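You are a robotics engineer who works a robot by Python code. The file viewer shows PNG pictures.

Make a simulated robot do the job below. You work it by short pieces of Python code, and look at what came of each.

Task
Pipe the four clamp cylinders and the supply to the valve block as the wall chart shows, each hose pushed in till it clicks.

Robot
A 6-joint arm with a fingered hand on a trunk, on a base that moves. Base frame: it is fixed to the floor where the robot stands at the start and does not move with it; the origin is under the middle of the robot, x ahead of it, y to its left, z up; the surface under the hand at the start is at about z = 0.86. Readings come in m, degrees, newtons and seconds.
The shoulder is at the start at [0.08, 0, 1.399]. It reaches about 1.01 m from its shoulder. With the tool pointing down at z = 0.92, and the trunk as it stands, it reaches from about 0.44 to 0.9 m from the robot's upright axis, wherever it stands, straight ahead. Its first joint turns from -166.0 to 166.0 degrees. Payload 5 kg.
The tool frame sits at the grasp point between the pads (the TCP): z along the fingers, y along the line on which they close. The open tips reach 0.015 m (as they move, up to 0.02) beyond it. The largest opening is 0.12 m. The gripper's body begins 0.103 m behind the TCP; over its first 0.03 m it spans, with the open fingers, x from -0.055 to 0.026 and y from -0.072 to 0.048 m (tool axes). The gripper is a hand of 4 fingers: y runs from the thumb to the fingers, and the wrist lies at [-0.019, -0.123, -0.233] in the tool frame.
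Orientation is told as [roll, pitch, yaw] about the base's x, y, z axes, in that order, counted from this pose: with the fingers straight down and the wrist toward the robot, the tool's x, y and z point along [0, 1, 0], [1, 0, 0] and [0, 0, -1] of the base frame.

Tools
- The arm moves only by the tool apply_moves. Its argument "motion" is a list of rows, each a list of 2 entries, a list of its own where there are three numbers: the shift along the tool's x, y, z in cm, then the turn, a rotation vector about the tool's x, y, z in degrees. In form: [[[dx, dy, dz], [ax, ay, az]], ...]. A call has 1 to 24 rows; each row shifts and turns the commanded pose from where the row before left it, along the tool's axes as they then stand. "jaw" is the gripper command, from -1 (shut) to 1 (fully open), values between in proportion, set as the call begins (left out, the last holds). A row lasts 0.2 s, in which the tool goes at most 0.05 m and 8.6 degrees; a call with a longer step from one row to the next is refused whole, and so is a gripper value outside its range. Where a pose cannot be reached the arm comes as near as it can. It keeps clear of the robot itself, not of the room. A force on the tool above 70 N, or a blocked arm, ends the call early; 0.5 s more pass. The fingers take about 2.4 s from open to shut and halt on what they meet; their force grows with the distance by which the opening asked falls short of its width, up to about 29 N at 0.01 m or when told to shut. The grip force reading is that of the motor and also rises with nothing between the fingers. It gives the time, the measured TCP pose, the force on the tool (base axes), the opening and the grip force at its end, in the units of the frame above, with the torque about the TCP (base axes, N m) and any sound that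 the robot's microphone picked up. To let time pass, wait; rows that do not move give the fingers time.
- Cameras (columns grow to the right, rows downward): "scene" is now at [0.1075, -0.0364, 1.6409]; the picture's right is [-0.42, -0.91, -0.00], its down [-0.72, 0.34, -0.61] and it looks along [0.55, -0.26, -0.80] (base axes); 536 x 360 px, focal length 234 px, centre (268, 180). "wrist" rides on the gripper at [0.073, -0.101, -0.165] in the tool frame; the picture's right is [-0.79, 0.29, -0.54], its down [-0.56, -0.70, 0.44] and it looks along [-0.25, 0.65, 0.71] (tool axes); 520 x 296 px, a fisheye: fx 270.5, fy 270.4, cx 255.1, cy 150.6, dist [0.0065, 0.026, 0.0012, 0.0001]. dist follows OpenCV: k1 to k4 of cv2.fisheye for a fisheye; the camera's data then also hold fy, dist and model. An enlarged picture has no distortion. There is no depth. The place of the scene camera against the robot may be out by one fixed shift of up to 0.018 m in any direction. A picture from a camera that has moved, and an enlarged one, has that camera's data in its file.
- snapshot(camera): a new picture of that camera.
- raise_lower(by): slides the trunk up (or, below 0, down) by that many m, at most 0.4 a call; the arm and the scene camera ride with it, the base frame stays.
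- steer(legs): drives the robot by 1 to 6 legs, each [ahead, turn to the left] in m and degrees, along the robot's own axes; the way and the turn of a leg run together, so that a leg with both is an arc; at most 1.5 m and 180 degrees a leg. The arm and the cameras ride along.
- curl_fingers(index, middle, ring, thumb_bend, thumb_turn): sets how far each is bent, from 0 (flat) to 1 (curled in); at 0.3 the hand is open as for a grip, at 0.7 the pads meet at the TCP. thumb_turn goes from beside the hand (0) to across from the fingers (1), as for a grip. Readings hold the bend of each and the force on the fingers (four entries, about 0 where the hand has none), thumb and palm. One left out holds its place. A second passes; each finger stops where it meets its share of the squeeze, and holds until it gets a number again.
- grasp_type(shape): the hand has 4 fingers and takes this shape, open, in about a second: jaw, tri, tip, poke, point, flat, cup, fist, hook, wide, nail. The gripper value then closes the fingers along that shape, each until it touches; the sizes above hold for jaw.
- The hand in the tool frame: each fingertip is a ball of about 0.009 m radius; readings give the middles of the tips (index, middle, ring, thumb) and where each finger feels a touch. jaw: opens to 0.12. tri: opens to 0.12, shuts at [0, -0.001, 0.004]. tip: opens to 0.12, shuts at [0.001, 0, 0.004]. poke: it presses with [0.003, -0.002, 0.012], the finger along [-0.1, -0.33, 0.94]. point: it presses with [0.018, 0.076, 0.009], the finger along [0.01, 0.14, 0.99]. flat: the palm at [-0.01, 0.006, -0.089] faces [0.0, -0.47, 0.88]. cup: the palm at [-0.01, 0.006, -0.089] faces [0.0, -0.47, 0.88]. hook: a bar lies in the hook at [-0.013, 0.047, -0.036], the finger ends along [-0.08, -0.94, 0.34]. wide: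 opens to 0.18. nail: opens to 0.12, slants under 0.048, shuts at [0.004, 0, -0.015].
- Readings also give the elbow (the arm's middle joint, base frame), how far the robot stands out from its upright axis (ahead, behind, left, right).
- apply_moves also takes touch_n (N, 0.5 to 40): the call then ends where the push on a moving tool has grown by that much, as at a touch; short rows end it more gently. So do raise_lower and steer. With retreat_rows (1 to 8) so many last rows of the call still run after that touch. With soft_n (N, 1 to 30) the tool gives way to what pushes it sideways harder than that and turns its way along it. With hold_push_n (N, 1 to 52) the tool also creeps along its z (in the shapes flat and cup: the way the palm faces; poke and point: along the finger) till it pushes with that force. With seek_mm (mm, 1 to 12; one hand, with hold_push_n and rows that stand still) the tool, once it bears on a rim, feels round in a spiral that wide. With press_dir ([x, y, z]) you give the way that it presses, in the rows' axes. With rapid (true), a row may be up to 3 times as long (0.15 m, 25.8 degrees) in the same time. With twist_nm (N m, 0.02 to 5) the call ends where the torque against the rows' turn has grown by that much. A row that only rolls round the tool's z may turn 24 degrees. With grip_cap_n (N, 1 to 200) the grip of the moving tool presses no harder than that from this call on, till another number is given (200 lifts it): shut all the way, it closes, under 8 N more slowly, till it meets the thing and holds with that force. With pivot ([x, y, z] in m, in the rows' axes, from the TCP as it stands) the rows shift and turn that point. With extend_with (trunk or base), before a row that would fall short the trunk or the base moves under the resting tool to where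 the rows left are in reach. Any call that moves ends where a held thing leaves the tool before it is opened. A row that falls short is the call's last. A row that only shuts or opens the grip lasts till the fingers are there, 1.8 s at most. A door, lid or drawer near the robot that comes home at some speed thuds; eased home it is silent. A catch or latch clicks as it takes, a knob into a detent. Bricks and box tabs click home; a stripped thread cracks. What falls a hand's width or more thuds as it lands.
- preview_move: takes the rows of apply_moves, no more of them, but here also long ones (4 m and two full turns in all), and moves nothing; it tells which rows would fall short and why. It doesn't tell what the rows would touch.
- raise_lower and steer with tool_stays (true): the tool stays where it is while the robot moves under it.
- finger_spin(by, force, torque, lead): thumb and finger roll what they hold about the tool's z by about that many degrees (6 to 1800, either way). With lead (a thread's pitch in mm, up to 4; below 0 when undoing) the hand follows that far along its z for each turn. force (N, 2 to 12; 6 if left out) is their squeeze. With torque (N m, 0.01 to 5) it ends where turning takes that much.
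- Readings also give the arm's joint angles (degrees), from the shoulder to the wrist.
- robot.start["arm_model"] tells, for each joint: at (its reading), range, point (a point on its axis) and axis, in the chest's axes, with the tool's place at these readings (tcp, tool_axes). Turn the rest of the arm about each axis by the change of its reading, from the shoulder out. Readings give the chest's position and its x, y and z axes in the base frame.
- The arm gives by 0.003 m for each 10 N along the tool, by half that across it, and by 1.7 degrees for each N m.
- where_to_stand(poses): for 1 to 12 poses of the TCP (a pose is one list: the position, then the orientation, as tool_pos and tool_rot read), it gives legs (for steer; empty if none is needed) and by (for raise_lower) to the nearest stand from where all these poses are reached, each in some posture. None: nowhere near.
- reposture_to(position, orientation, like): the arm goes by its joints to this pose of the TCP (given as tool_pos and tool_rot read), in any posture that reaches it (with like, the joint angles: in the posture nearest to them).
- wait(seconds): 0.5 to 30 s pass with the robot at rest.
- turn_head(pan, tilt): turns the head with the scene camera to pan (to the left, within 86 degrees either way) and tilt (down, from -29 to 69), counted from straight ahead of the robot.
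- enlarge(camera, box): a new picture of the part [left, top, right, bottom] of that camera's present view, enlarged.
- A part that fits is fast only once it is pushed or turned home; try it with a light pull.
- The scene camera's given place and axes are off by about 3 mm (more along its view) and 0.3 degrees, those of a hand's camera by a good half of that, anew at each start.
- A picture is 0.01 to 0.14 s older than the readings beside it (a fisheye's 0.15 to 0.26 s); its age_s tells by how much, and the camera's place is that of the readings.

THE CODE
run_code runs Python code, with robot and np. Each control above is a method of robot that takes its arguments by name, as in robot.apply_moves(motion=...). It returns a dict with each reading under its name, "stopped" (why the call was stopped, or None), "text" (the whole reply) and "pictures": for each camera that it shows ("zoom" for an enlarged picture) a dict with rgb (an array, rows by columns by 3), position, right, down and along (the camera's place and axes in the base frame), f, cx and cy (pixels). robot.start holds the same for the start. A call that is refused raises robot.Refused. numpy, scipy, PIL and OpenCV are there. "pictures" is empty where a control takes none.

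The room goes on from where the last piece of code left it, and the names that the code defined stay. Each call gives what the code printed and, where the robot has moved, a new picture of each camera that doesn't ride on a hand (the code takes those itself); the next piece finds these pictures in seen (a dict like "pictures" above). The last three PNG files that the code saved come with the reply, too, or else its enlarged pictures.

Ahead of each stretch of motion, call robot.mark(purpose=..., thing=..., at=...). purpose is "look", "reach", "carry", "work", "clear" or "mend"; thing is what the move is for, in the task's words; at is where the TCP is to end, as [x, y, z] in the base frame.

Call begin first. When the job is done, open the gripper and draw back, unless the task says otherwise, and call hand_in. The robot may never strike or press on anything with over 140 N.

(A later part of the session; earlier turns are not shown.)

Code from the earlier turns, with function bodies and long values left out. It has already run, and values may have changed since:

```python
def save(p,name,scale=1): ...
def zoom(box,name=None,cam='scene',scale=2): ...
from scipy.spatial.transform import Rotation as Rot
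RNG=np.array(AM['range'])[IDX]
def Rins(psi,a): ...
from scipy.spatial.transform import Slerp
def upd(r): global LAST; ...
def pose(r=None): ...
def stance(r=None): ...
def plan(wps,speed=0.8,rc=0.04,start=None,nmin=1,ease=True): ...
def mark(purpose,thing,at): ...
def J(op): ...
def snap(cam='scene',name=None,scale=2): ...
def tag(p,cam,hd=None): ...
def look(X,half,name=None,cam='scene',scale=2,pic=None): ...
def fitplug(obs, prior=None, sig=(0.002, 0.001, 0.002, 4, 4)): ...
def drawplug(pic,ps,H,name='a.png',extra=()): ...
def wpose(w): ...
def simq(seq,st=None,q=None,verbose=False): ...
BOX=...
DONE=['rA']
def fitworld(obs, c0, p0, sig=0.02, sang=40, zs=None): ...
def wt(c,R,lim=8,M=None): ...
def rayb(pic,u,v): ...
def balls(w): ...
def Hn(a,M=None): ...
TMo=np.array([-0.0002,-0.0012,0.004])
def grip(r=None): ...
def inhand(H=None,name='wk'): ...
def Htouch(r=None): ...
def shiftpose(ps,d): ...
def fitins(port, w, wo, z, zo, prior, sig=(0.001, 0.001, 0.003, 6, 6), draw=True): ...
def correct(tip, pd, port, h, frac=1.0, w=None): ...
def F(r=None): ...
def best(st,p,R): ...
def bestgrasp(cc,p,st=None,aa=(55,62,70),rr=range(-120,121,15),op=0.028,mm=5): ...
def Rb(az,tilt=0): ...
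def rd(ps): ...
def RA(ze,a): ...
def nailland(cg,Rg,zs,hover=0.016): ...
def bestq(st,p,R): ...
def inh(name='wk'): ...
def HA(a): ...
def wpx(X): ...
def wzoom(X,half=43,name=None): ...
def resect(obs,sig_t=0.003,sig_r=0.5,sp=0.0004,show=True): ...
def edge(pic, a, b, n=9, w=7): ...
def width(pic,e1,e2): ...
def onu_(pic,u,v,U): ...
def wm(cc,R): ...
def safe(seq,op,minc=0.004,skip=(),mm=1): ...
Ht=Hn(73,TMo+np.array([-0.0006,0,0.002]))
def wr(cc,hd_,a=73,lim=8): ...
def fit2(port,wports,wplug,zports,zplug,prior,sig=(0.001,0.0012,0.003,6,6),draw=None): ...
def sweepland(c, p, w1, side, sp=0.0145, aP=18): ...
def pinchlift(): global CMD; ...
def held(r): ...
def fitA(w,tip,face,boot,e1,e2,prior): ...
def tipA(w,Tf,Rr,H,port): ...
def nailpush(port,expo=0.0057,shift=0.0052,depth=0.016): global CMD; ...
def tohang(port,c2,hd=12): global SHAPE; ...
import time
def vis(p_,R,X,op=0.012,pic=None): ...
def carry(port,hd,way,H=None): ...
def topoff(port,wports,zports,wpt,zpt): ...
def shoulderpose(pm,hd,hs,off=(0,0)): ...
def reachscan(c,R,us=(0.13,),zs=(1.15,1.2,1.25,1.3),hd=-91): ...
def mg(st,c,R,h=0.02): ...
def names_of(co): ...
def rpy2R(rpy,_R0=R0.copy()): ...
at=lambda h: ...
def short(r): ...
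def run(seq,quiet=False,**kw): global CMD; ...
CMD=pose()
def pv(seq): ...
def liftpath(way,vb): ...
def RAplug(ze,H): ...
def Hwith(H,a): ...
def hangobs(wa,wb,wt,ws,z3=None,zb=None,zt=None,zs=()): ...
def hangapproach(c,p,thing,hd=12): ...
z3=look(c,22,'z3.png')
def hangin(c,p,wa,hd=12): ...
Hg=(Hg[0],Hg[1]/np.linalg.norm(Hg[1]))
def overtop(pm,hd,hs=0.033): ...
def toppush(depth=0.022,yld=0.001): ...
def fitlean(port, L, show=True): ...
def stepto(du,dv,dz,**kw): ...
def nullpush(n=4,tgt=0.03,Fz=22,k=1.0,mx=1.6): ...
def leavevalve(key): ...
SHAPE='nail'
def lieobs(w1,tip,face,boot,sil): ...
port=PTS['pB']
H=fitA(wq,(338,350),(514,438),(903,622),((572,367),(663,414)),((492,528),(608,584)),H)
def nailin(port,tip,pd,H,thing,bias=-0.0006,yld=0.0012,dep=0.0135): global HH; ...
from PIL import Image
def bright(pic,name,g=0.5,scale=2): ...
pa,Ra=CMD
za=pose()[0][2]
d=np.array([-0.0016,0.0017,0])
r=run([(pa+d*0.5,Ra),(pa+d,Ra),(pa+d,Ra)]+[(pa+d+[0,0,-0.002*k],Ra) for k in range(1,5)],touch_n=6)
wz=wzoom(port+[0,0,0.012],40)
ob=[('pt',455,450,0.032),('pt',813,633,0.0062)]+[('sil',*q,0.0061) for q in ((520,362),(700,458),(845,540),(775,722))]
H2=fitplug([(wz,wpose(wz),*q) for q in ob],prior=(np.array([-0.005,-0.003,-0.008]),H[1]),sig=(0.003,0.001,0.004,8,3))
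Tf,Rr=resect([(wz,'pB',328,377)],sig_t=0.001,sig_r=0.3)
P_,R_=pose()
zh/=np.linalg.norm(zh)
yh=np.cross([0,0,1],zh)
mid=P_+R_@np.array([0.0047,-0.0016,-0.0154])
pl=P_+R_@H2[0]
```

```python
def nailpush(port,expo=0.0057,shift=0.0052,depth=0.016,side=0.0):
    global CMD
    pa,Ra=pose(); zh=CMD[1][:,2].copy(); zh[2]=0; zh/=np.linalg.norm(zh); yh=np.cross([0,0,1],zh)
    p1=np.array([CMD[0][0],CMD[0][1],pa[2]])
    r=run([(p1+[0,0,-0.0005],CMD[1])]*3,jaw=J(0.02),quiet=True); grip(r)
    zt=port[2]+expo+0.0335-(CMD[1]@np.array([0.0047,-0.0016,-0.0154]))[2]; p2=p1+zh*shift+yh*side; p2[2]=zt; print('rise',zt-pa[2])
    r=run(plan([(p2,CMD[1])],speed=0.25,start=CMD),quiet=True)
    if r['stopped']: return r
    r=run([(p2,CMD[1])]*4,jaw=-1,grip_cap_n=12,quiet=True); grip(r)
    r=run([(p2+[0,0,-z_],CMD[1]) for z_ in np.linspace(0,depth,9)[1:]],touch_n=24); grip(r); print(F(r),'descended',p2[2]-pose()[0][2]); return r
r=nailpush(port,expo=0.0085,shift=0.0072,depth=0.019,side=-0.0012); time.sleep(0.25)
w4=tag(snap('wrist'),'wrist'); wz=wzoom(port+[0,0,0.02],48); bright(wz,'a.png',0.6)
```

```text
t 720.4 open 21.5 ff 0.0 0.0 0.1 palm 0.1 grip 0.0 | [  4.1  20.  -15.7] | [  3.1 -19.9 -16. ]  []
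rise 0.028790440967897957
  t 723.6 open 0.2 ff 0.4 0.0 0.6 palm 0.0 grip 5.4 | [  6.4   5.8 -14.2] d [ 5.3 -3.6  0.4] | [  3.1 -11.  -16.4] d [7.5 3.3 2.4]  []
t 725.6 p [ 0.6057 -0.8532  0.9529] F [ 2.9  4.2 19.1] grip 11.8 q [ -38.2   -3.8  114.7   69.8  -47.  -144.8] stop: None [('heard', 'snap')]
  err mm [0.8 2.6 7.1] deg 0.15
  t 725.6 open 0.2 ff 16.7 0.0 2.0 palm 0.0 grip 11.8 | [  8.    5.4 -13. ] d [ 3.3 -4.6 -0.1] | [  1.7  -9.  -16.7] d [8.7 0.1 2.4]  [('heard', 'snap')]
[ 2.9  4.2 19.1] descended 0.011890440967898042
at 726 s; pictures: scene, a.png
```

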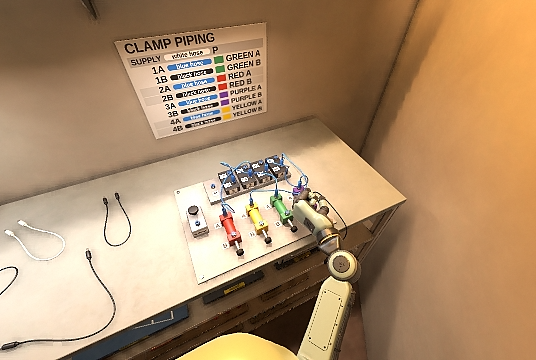

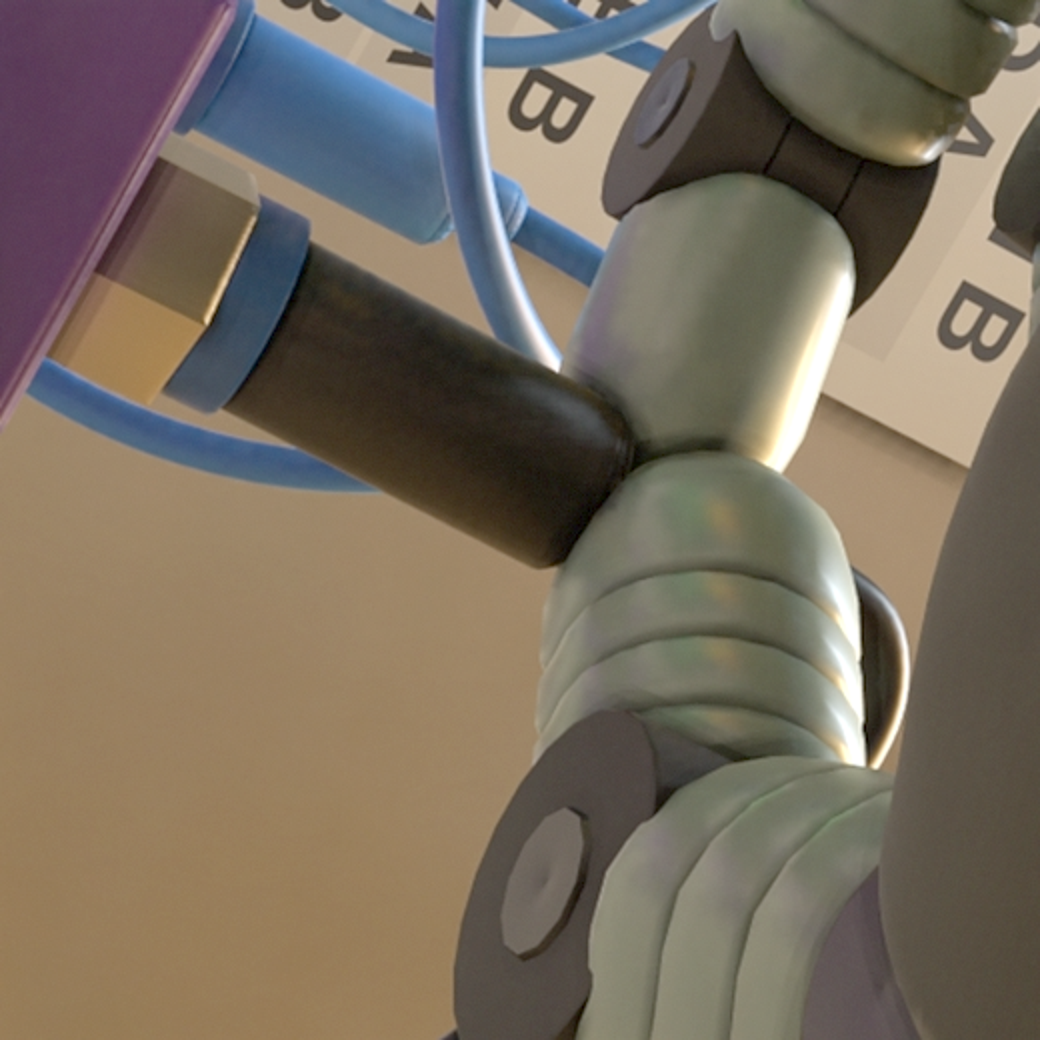

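```python
DONE.append('pB'); print(BOX)
z1=look(np.array([0.47,-0.93,0.75]),60); bright(z1,'a.png',0.7)
```

```text
{'table': (0.49, 1.11, -1.2, 0.59, 0.825, 0.8605), 'plate': (0.515, 0.893, -0.911, -0.426, 0.83, np.float64(0.8690588852108438)), 'supply': (0.6615, 0.747, -0.502, -0.452, 0.83, 0.9087), 'manifold': (0.765, 0.875, -0.868, -0.538, 0.83, 0.889), 'valves': (0.769, 0.871, -0.855, -0.6, 0.83, 0.914), 'wall': (1.11, 1.5, -2, 1, 0, 2), 'shelf': (0.86, 1.5, -1.3, 0.6, 1.45, 1.8), 'rAblk': (0.663, 0.686, np.float64(-0.5872190014755307), np.float64(-0.5472190014755307), 0.83, 0.9067), 'rBblk': (0.582, 0.606, np.float64(-0.5872190014755307), np.float64(-0.5472190014755307), 0.83, 0.9067), 'rbarrel': (0.6, 0.67, np.float64(-0.5812190014755307), np.float64(-0.5532190014755307), 0.83, 0.903), 'rrod': (0.534, 0.585, np.float64(-0.5772190014755307), np.float64(-0.5572190014755307), 0.83, 0.899), 'yAblk': (0.663, 0.686, np.float64(-0.6807683890855389), np.float64(-0.6407683890855389), 0.83, 0.9067), 'yBblk': (0.582, 0.606, np.float64(-0.6807683890855389), np.float64(-0.6407683890855389), 0.83, 0.9067), 'ybarrel': (0.6, 0.67, np.float64(-0.6747683890855389), np.float64(-0.6467683890855389), 0.83, 0.903), 'yrod': (0.534, 0.585, np.float64(-0.6707683890855389), np.float64(-0.6507683890855389), 0.83, 0.899), 'gAblk': (0.663, 0.686, np.float64(-0.7744980083525929), np.float64(-0.7344980083525928), 0.83, 0.9067), 'gBblk': (0.582, 0.606, np.float64(-0.7744980083525929), np.float64(-0.7344980083525928), 0.83, 0.9067), 'gbarrel': (0.6, 0.67, np.float64(-0.7684980083525929), np.float64(-0.7404980083525928), 0.83, 0.903), 'grod': (0.534, 0.585, np.float64(-0.7644980083525929), np.float64(-0.7444980083525928), 0.83, 0.899), 'pAblk': (0.663, 0.686, np.float64(-0.868467050839212), np.float64(-0.828467050839212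), 0.83, 0.9067), 'pBblk': (0.582, 0.606, np.float64(-0.868467050839212), np.float64(-0.828467050839212), 0.83, 0.9067), 'pbarrel': (0.6, 0.67, np.float64(-0.862467050839212), np.float64(-0.834467050839212), 0.83, 0.903), 'prod': (0.534, 0.585, np.float64(-0.858467050839212), np.float64(-0.838467050839212), 0.83, 0.899), 'rack': (0.495, 1.11, -1.2, 0.59, 0.0, 0.59)}
at 726 s; pictures: a.png
```

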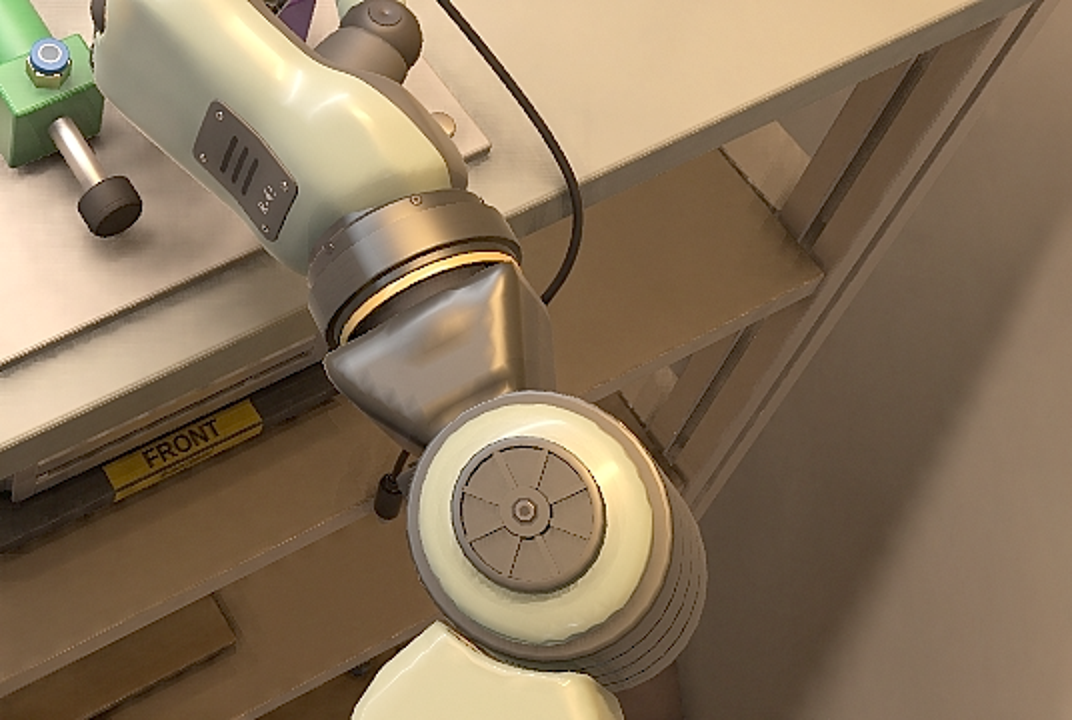

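```python
import inspect
c2=onu_(z1,389,497,0.47); print(c2, stance())
```

```text
[ 0.47   -0.8725  0.6708] (np.float64(0.13626425205623927), np.float64(-0.43073341362326856), np.float64(-89.28103429927792), np.float64(1.2996))
at 726 s; pictures: none, as the robot has not moved
```

View /tmp/z1.png

```text
The path /tmp/z1.png does not exist. Please provide a valid path.
```

```python
import os; print(os.getcwd())
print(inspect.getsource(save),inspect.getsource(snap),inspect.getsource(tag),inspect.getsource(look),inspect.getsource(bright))
s0=snap('scene'); save(s0,'s0.png',2); save(z1,'z1.png',2)
```

```text
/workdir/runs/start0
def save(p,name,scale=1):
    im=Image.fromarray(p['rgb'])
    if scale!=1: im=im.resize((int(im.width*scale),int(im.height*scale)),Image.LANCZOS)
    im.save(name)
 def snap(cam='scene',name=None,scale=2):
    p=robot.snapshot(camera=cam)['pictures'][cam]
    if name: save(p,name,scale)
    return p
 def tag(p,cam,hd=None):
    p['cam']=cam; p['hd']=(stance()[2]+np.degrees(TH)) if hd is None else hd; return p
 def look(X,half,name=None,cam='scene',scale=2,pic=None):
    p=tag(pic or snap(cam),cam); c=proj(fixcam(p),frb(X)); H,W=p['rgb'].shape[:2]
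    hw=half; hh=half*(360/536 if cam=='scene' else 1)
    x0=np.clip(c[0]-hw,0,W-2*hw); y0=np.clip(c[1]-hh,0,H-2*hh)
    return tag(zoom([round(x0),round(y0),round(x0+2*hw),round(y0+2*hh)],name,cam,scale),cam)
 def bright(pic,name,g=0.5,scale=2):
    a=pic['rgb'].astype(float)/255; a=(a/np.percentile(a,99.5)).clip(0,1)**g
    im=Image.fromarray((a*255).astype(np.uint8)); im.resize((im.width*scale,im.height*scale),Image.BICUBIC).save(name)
at 726 s; pictures: s0.png, z1.png
```

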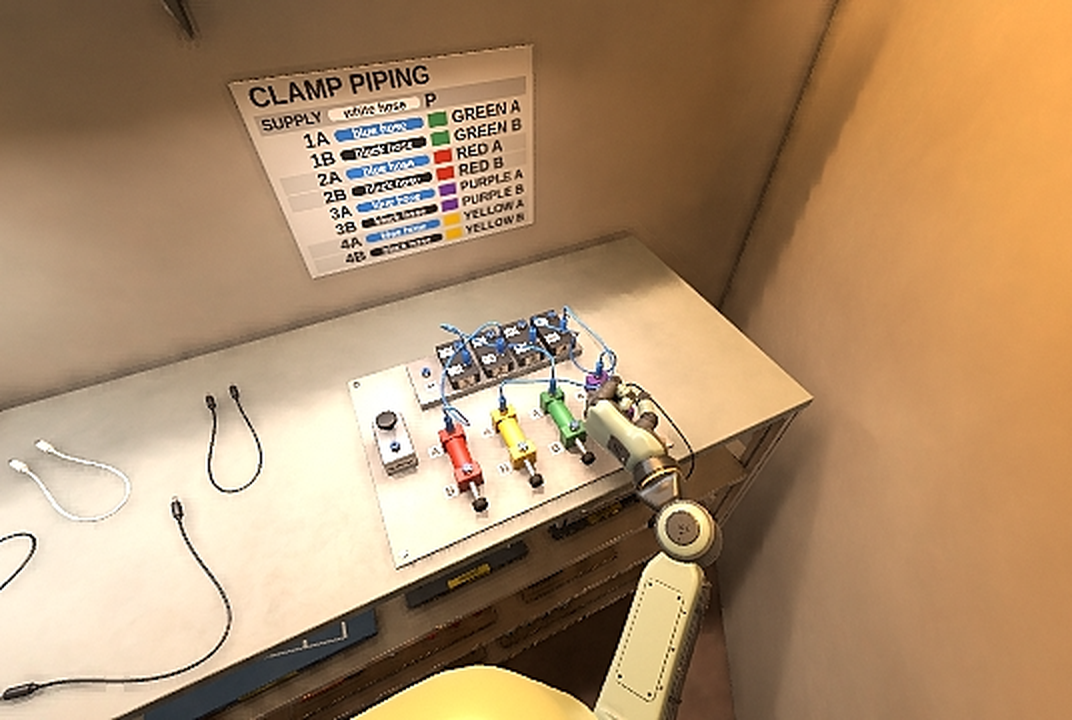

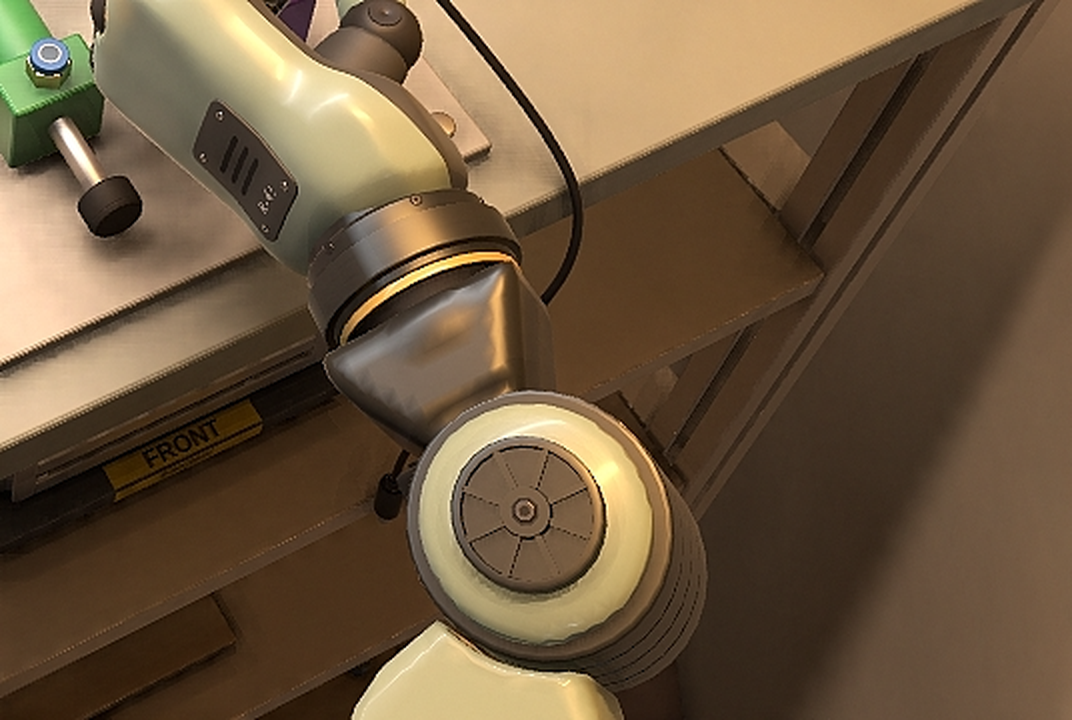

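```python
for U in (0.46,0.47,0.48,0.49): print(onu_(z1,389,497,U))
c2=np.array([0.475,-0.885,0.65])
r=tohang(port,c2); print(r['stopped'])
time.sleep(0.5)
wa=inhand(name='wa'); w4=tag(snap('wrist'),'wrist'); bright(w4,'w4.png')
z3=look(c2,40,'z3.png'); bright(z3,'z3.png')
```

```text
[ 0.46   -0.8579  0.7056]
[ 0.47   -0.8725  0.6708]
[ 0.48   -0.887   0.6361]
[ 0.49   -0.9016  0.6014]
{'n': 23, 'margin': 0.5, 'err': 0.0, 'step': 15.9, 'elbowz': 9.0, 'wristz': 1.099, 'wall': 0.259, 'q': array([-17.6, -10.2, 103.4,  24.5, -52.9,   8.8])}
  min clearance 54 mm itip-pBplug at row 0 of 23
Traceback (most recent call last):
  File "code356", line 3, in <module>
    r=tohang(port,c2); print(r['stopped'])
  File "code235", line 9, in tohang
    seq=plan(W,speed=0.85,rc=0.04,start=pre[-1]); safe(seq[2:],0.03,minc=0.01)
                                                  ~~~~^^^^^^^^^^^^^^^^^^^^^^^^
  File "code211", line 4, in safe
    assert s_['margin']>=mm and s_['err']<0.002 and d>=minc and s_['elbowz']>0.95, 'unsafe path'
           ^^^^^^^^^^^^^^^^^^^^^^^^^^^^^^^^^^^^^^^^^^^^^^^^^^^^^^^^^^^^^^^^^^^^^^
AssertionError: unsafe path
at 726 s; pictures: none, as the robot has not moved
```

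```python
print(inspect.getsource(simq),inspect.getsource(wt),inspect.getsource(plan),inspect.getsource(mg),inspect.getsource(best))
print(RNG)
def hangW(port,c2,hd=12):
    pa,Ra=pose(); zh=CMD[1][:,2].copy(); zh[2]=0; zh/=np.linalg.norm(zh); p1=np.array([CMD[0][0],CMD[0][1],pa[2]])
    Rt=Rins(hd,60); sl=Slerp([0,1],Rot.from_matrix([CMD[1],Rt]))
    pre=[(p1+[0,0,0.001],CMD[1]),(p1+[0,0,0.004],CMD[1])]
    m1=p1-zh*0.045+[0,0,0.018]
    W=[(m1,CMD[1]),(np.array([min(0.54,m1[0]-0.07),port[1]+0.055,1.02]),sl(0.35).as_matrix()),(np.array([0.40,c2[1]+0.015,0.94]),sl(0.8).as_matrix()),(c2+[-0.085,-0.01,0.03],Rt)]
    return pre,W
pre,W=hangW(port,c2)
seq=plan(W,speed=0.85,rc=0.04,start=pre[-1])
for i in range(1,len(seq)+1,2): s=simq(seq[:i]); print(i,seq[i-1][0],s['margin'],s['q'])
```

```text
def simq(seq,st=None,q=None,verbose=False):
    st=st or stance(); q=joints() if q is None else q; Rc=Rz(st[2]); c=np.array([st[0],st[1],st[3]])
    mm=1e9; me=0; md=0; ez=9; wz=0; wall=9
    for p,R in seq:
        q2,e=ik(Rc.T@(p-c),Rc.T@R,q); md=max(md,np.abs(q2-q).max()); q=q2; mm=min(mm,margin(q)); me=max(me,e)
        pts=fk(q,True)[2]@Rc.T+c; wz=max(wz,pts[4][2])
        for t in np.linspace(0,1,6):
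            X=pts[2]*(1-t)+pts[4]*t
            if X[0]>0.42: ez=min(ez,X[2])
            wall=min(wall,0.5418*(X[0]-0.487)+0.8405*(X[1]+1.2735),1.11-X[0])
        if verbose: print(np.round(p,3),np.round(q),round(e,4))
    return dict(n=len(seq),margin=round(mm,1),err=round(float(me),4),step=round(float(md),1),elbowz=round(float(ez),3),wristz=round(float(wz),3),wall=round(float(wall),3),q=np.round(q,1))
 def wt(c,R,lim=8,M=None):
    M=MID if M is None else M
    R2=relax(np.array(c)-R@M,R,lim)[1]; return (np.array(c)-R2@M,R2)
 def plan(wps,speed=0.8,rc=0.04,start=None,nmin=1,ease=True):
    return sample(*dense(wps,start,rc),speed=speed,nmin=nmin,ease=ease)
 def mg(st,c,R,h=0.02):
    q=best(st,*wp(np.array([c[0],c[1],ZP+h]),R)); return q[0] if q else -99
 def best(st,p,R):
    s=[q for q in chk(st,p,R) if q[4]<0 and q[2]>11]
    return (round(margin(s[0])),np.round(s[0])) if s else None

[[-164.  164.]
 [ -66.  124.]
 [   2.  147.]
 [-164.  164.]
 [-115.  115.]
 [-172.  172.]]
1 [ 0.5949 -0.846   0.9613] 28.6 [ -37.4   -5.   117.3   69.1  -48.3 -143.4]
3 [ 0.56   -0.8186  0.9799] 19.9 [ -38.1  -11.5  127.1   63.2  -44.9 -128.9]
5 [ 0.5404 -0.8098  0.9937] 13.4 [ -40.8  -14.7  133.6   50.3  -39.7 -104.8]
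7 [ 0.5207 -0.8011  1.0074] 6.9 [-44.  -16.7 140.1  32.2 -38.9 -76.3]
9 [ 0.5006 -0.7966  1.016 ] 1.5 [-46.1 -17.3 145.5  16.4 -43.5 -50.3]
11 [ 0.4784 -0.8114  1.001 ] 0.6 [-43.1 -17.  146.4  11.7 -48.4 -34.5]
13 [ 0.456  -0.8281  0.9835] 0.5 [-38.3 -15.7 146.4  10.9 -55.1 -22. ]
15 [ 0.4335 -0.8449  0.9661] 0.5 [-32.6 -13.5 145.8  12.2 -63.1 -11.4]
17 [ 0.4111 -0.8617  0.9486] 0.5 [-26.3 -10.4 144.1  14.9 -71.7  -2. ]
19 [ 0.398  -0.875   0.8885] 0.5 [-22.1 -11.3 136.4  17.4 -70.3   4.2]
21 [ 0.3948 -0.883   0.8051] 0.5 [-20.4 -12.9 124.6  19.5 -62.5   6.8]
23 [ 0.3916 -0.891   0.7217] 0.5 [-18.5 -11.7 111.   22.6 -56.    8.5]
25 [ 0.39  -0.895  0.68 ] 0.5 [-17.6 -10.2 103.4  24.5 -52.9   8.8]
at 726 s; pictures: none, as the robot has not moved
```

```python
def tohang2(W,pre,c2):
    global SHAPE
    seq=plan(W,speed=0.85,rc=0.04,start=pre[-1]); safe(seq[2:],0.03,minc=0.01)
    mark('clear','hose end in its port',W[0][0]); r=run(pre,jaw=J(0.03),quiet=True)
    mark('reach','free end of the hose',c2); r=run(seq)
    if not r['stopped']: upd(robot.grasp_type(shape='tri')); SHAPE='tri'
    return r
W[1]=(np.array([0.51,-0.82,1.0]),W[1][1]); W[2]=(np.array([0.41,-0.885,0.92]),W[2][1])
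r=tohang2(W,pre,c2); print(r['stopped'])
time.sleep(0.5)
wa=inhand(name='wa'); w4=tag(snap('wrist'),'wrist'); bright(w4,'w4.png')
z3=look(c2,40,'z3.png'); bright(z3,'z3.png')
```

```text
{'n': 23, 'margin': 5.7, 'err': 0.0, 'step': 14.6, 'elbowz': 9.0, 'wristz': 1.079, 'wall': 0.259, 'q': array([-17.6, -10.2, 103.4,  24.5, -52.9,   8.8])}
  min clearance 47 mm itip-pBplug at row 0 of 23
t 732.3 p [ 0.3907 -0.8923  0.6811] F [-0.4 -1.3 -0.4] grip 0.1 q [-17.9 -11.1 104.4  24.1 -52.8   9.2] stop: None []
  err mm [0.7 2.7 1.1] deg 0.16
None
at 733 s; pictures: scene, wa.png, w4.png, z3.png
```

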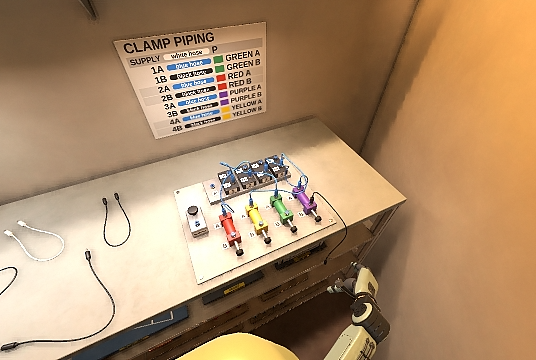

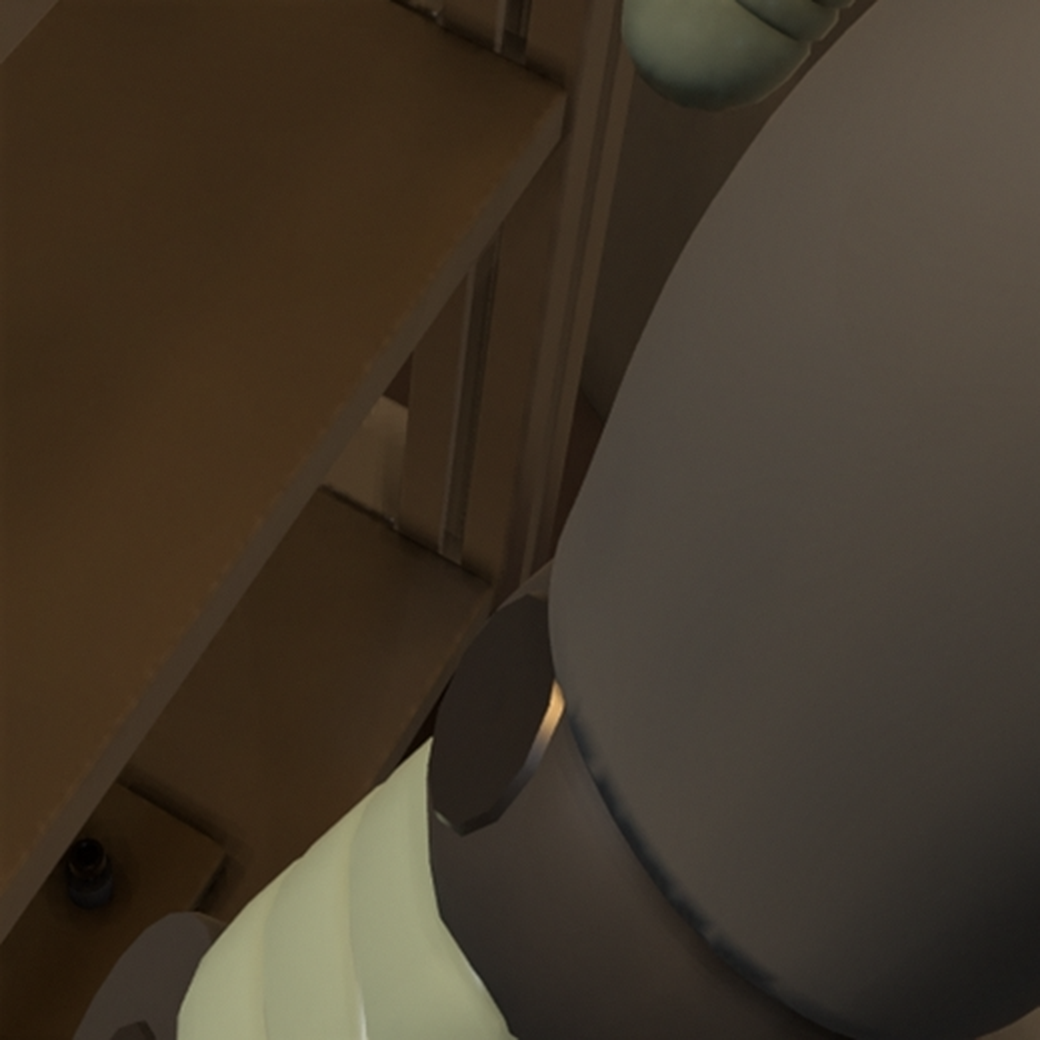

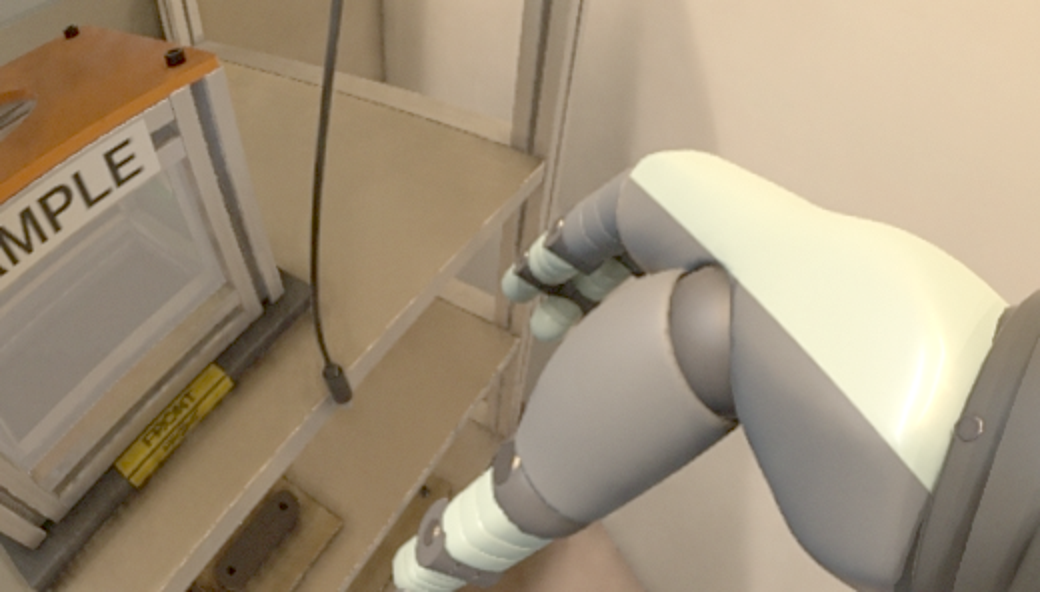

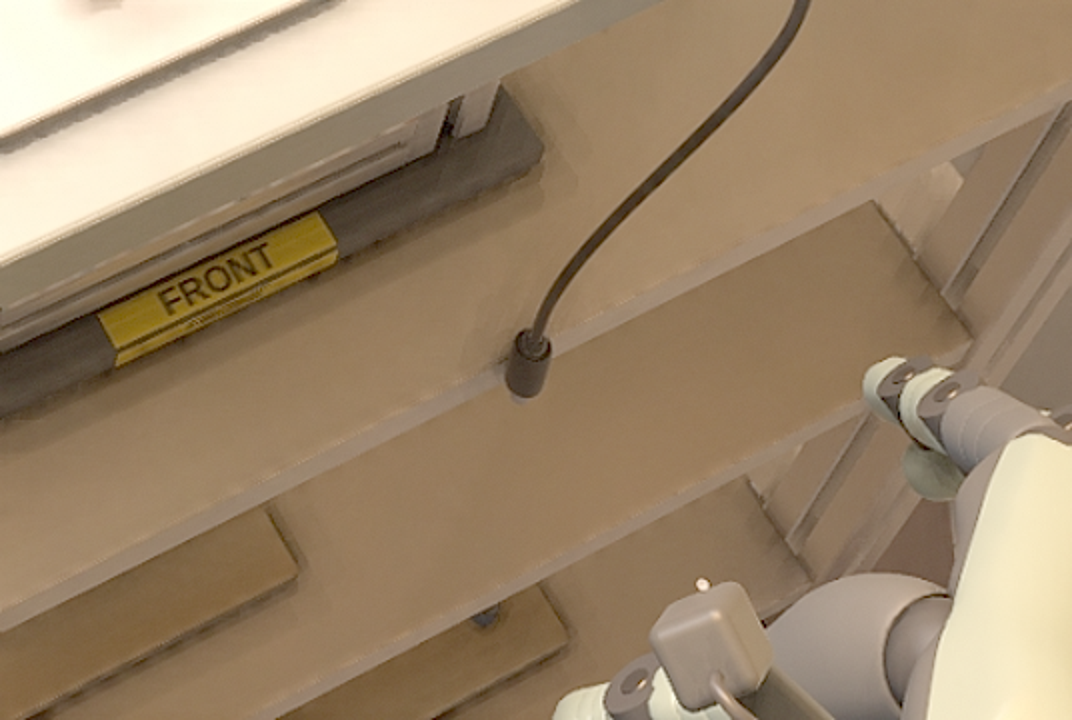

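```python
wa=tag(zoom([168-30,193-30,168+30,193+30],'wa.png',cam='wrist'),'wrist'); bright(wa,'wa.png',0.6)
z3=look(c2,22,'z3.png'); bright(z3,'z3.png',0.6)
```

```text
at 733 s; pictures: wa.png, z3.png
```

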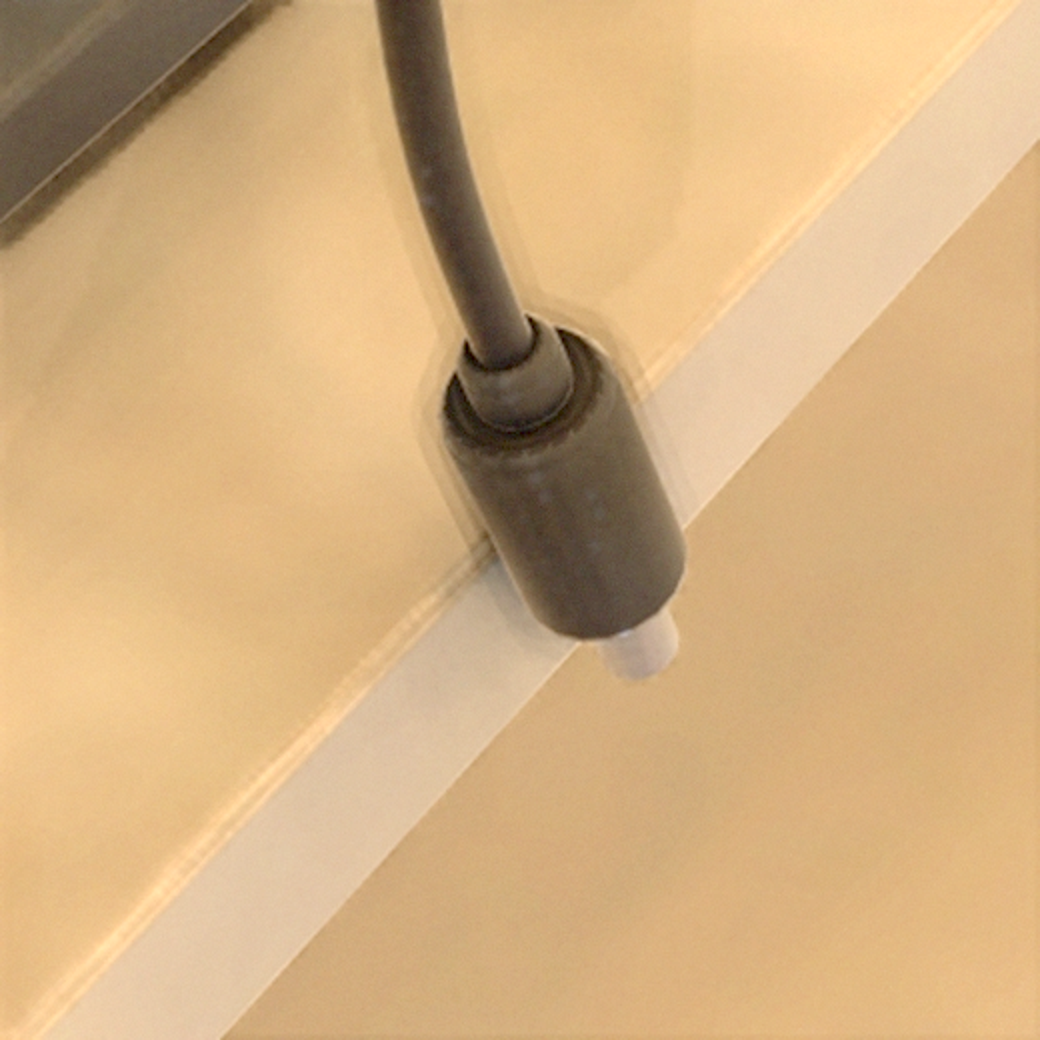

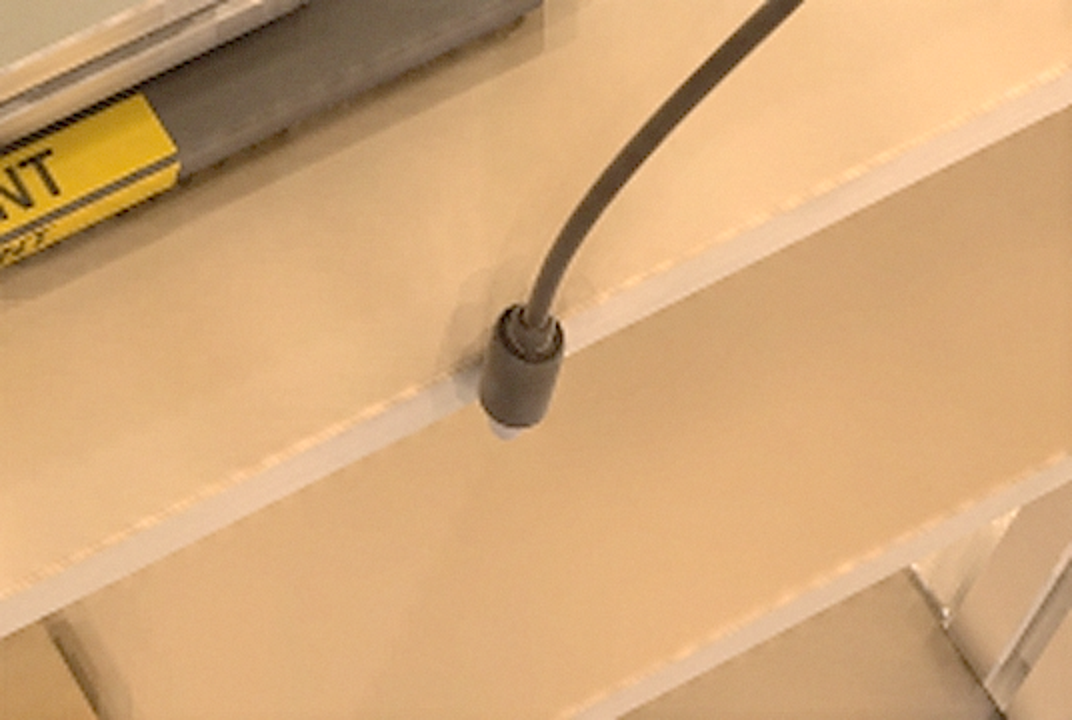

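```python
c,p=fitworld(hangobs(wa,(500,345),(641,651),[(459,474),(527,603),(622,388),(680,532)],z3,(536,320),(508,424),[(490,345),(481,388),(563,350),(549,402)]),c2,[0,0,-1.])
print(TMo,Hg,BOX)
```

```text
C [ 0.4855 -0.8947  0.6183] p [ 0.0035 -0.0866 -0.9962] az -87.7 el -85.0 sd mm [1.3 1.3 2.8] deg [0.3 0.4] maxres 1.6
[-0.0002 -0.0012  0.004 ] (array([-0.0012,  0.0005,  0.006 ]), array([-0.2401, -0.12  ,  0.9633])) {'table': (0.49, 1.11, -1.2, 0.59, 0.825, 0.8605), 'plate': (0.515, 0.893, -0.911, -0.426, 0.83, np.float64(0.8690588852108438)), 'supply': (0.6615, 0.747, -0.502, -0.452, 0.83, 0.9087), 'manifold': (0.765, 0.875, -0.868, -0.538, 0.83, 0.889), 'valves': (0.769, 0.871, -0.855, -0.6, 0.83, 0.914), 'wall': (1.11, 1.5, -2, 1, 0, 2), 'shelf': (0.86, 1.5, -1.3, 0.6, 1.45, 1.8), 'rAblk': (0.663, 0.686, np.float64(-0.5872190014755307), np.float64(-0.5472190014755307), 0.83, 0.9067), 'rBblk': (0.582, 0.606, np.float64(-0.5872190014755307), np.float64(-0.5472190014755307), 0.83, 0.9067), 'rbarrel': (0.6, 0.67, np.float64(-0.5812190014755307), np.float64(-0.5532190014755307), 0.83, 0.903), 'rrod': (0.534, 0.585, np.float64(-0.5772190014755307), np.float64(-0.5572190014755307), 0.83, 0.899), 'yAblk': (0.663, 0.686, np.float64(-0.6807683890855389), np.float64(-0.6407683890855389), 0.83, 0.9067), 'yBblk': (0.582, 0.606, np.float64(-0.6807683890855389), np.float64(-0.6407683890855389), 0.83, 0.9067), 'ybarrel': (0.6, 0.67, np.float64(-0.6747683890855389), np.float64(-0.6467683890855389), 0.83, 0.903), 'yrod': (0.534, 0.585, np.float64(-0.6707683890855389), np.float64(-0.6507683890855389), 0.83, 0.899), 'gAblk': (0.663, 0.686, np.float64(-0.7744980083525929), np.float64(-0.7344980083525928), 0.83, 0.9067), 'gBblk': (0.582, 0.606, np.float64(-0.7744980083525929), np.float64(-0.7344980083525928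), 0.83, 0.9067), 'gbarrel': (0.6, 0.67, np.float64(-0.7684980083525929), np.float64(-0.7404980083525928), 0.83, 0.903), 'grod': (0.534, 0.585, np.float64(-0.7644980083525929), np.float64(-0.7444980083525928), 0.83, 0.899), 'pAblk': (0.663, 0.686, np.float64(-0.868467050839212), np.float64(-0.828467050839212), 0.83, 0.9067), 'pBblk': (0.582, 0.606, np.float64(-0.868467050839212), np.float64(-0.828467050839212), 0.83, 0.9067), 'pbarrel': (0.6, 0.67, np.float64(-0.862467050839212), np.float64(-0.834467050839212), 0.83, 0.903), 'prod': (0.534, 0.585, np.float64(-0.858467050839212), np.float64(-0.838467050839212), 0.83, 0.899), 'rack': (0.495, 1.11, -1.2, 0.59, 0.0, 0.59)}
at 733 s; pictures: none, as the robot has not moved
```

```python
thing='black hose, free end (to 3B)'
r=hangapproach(c,p,thing); time.sleep(0.3)
w4=tag(snap('wrist'),'wrist'); wa=wzoom(c,43); bright(wa,'wa.png',0.6)
z3=look(c,22,'z3.png'); bright(z3,'z3.png',0.6)
```

```text
{'n': 8, 'margin': 43.4, 'err': 0.0, 'step': 3.0, 'elbowz': 9.0, 'wristz': 0.869, 'wall': 0.265, 'q': array([-29.8,  -6.6,  89. ,  16.6, -34.2,  17.7])}
  min clearance 29 mm itip-rack at row 7 of 8
t 735.3 p [ 0.4602 -0.9003  0.624 ] F [-0.4 -0.6  0. ] grip 4.9 q [-30.1  -6.7  89.2  15.8 -34.2  18.5] stop: None []
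  err mm [-0.3  0.5  0. ] deg 0.21
  t 735.3 open 29.2 ff 0.0 0.2 0.0 palm 0.0 grip 4.9 | [11.  20.6  3.8] | [-10.5  21.8   4.6] | [  0.4 -24.1   2.9]  []
at 735 s; pictures: scene, wa.png, z3.png
```

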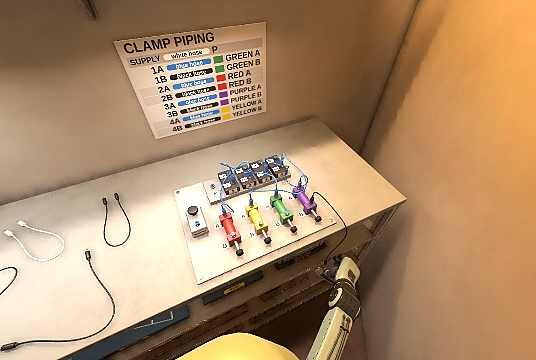

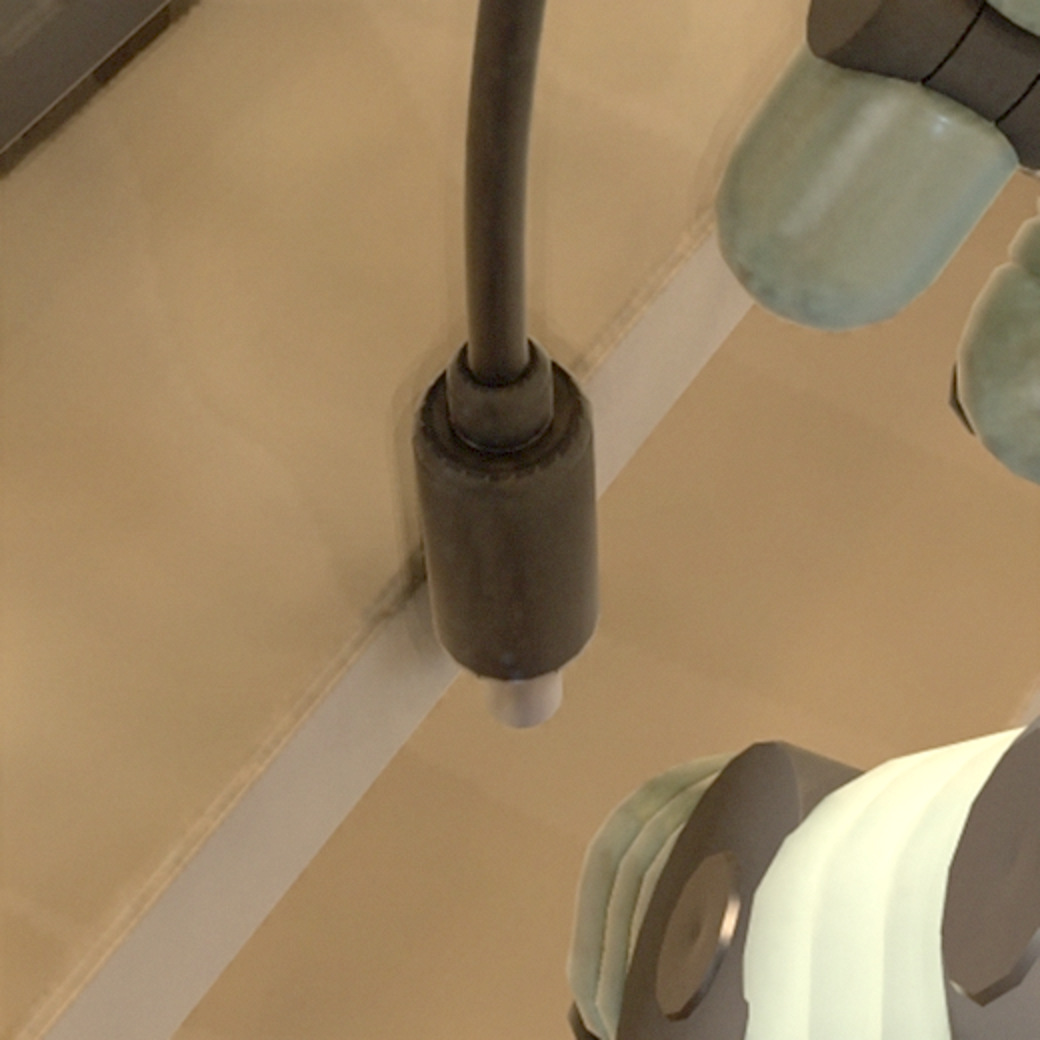

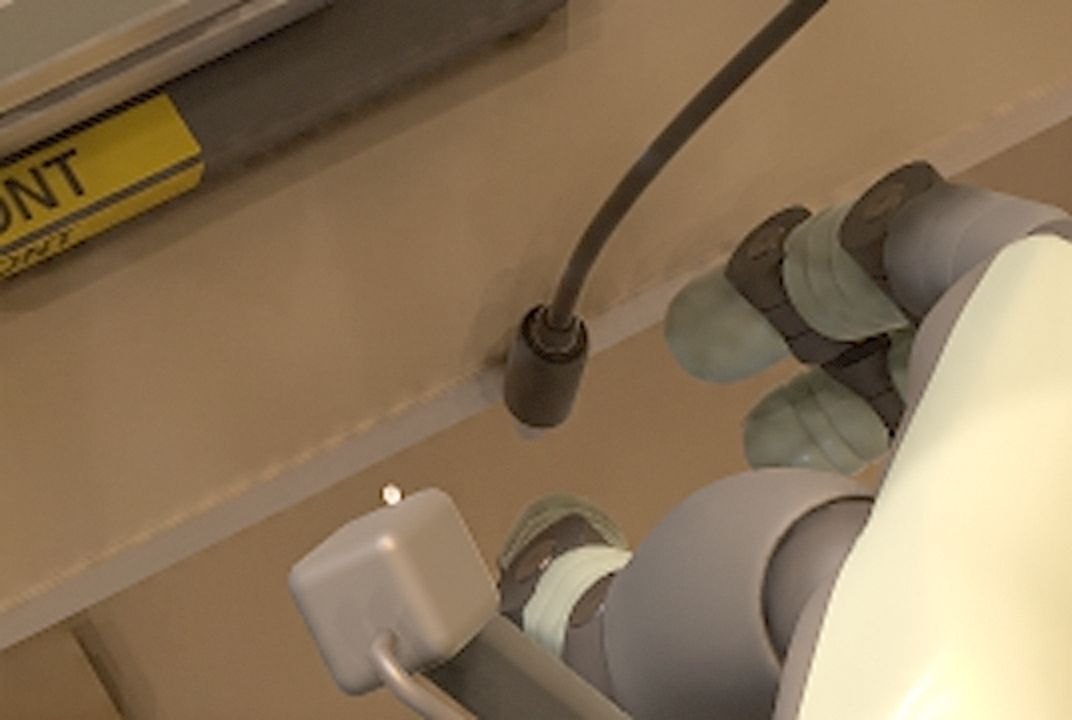

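```python
c,p=fitworld(hangobs(wa,(498,364),(526,702),[(416,460),(432,615),(594,430),(599,600)],z3,(560,320),(531,424),[(514,345),(504,388),(587,350),(574,402)]),c,p)
r=hangin(c,p,wa); wk=inhand(); bright(wk,'wk.png',0.6)
```

```text
C [ 0.4869 -0.8951  0.6152] p [-0.0065 -0.0846 -0.9964] az -94.4 el -85.1 sd mm [1.  1.4 2.6] deg [0.4 0.4] maxres 1.6
[ 0.0254  0.0038 -0.0042]
{'n': 5, 'margin': 58.1, 'err': 0.0, 'step': 2.1, 'elbowz': 9.0, 'wristz': 0.807, 'wall': 0.308, 'q': array([-34.1,  -4.8,  86.8,  10.7, -33.3,  24.9])}
  min clearance 13 mm mtip-rack at row 4 of 5
t 736.7 p [ 0.4857 -0.8954  0.6204] F [0.2 0.6 0.1] grip 0.1 q [-34.4  -5.   87.1   9.8 -33.3  26.1] stop: None []
  err mm [-0.2  1.6  0.6] deg 0.30
at 737 s; pictures: scene, wk.png
```

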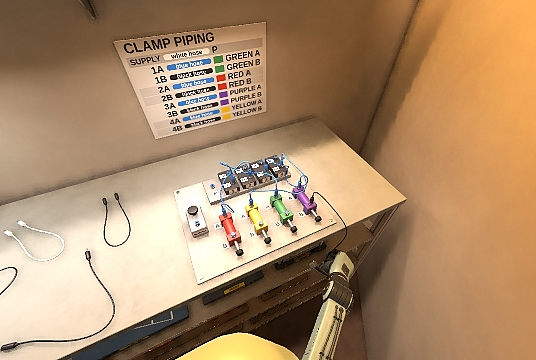

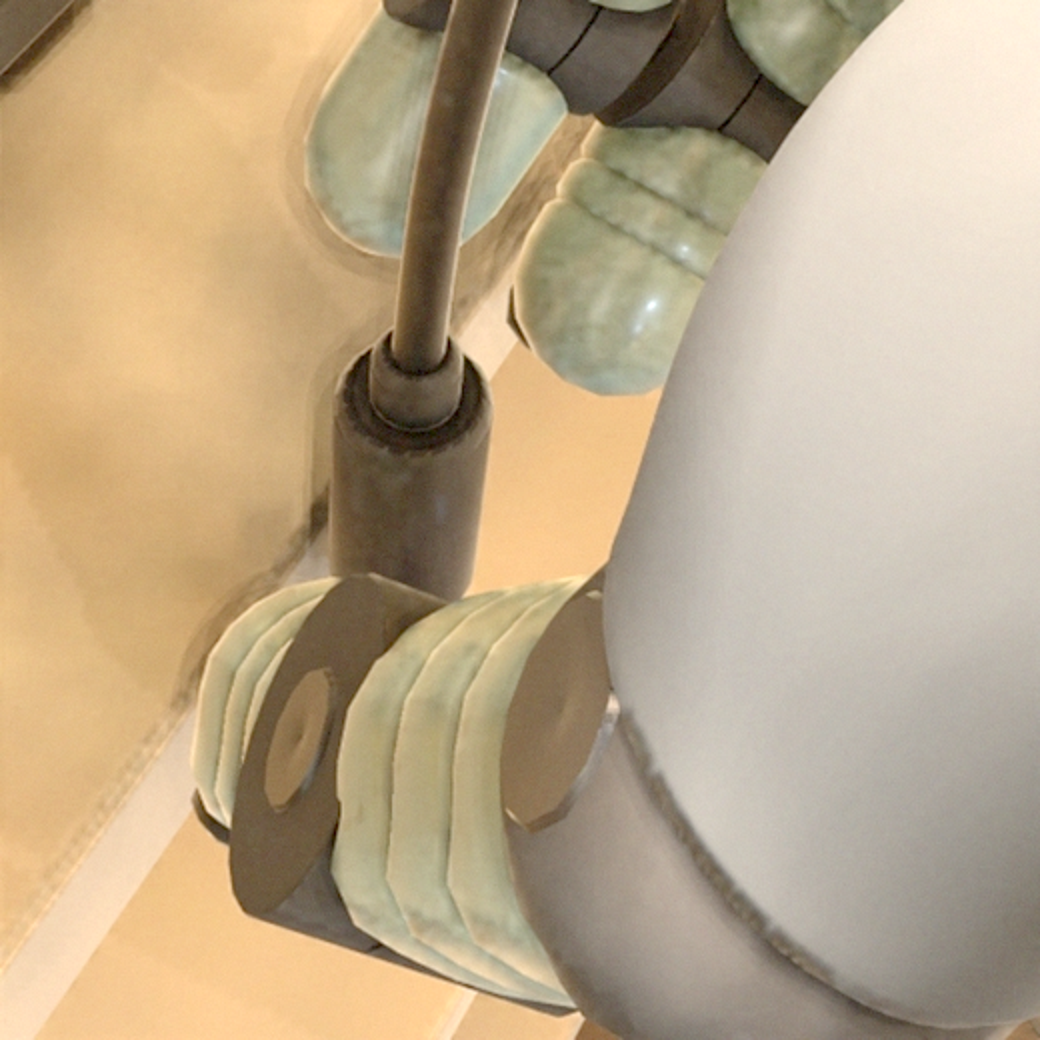

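```python
c_,p_=fitworld(hangobs(wk,(418,355),None,[(333,430),(330,560),(492,420),(474,570)]),c,p,sig=0.002,sang=2)
P_,R_=wpose(wk); print('in tool',R_.T@(c_-0.002*p_-P_)*1000,R_.T@p_, 'TMo',TMo*1000, Ht)
drawplug(wk,wpose(wk),Ht,'wko.png')
```

```text
C [ 0.4893 -0.8958  0.6156] p [-0.0126 -0.0873 -0.9961] az -98.2 el -84.9 sd mm [0.8 1.1 1.5] deg [1.7 0.9] maxres 1.2
in tool [ 0.8377 -1.7181  4.3776] [-0.5074  0.0009  0.8617] TMo [-0.2 -1.2  4. ] (array([-0.0008, -0.0012,  0.006 ]), array([-0.2924,  0.    ,  0.9563]))
at 737 s; pictures: wko.png
```

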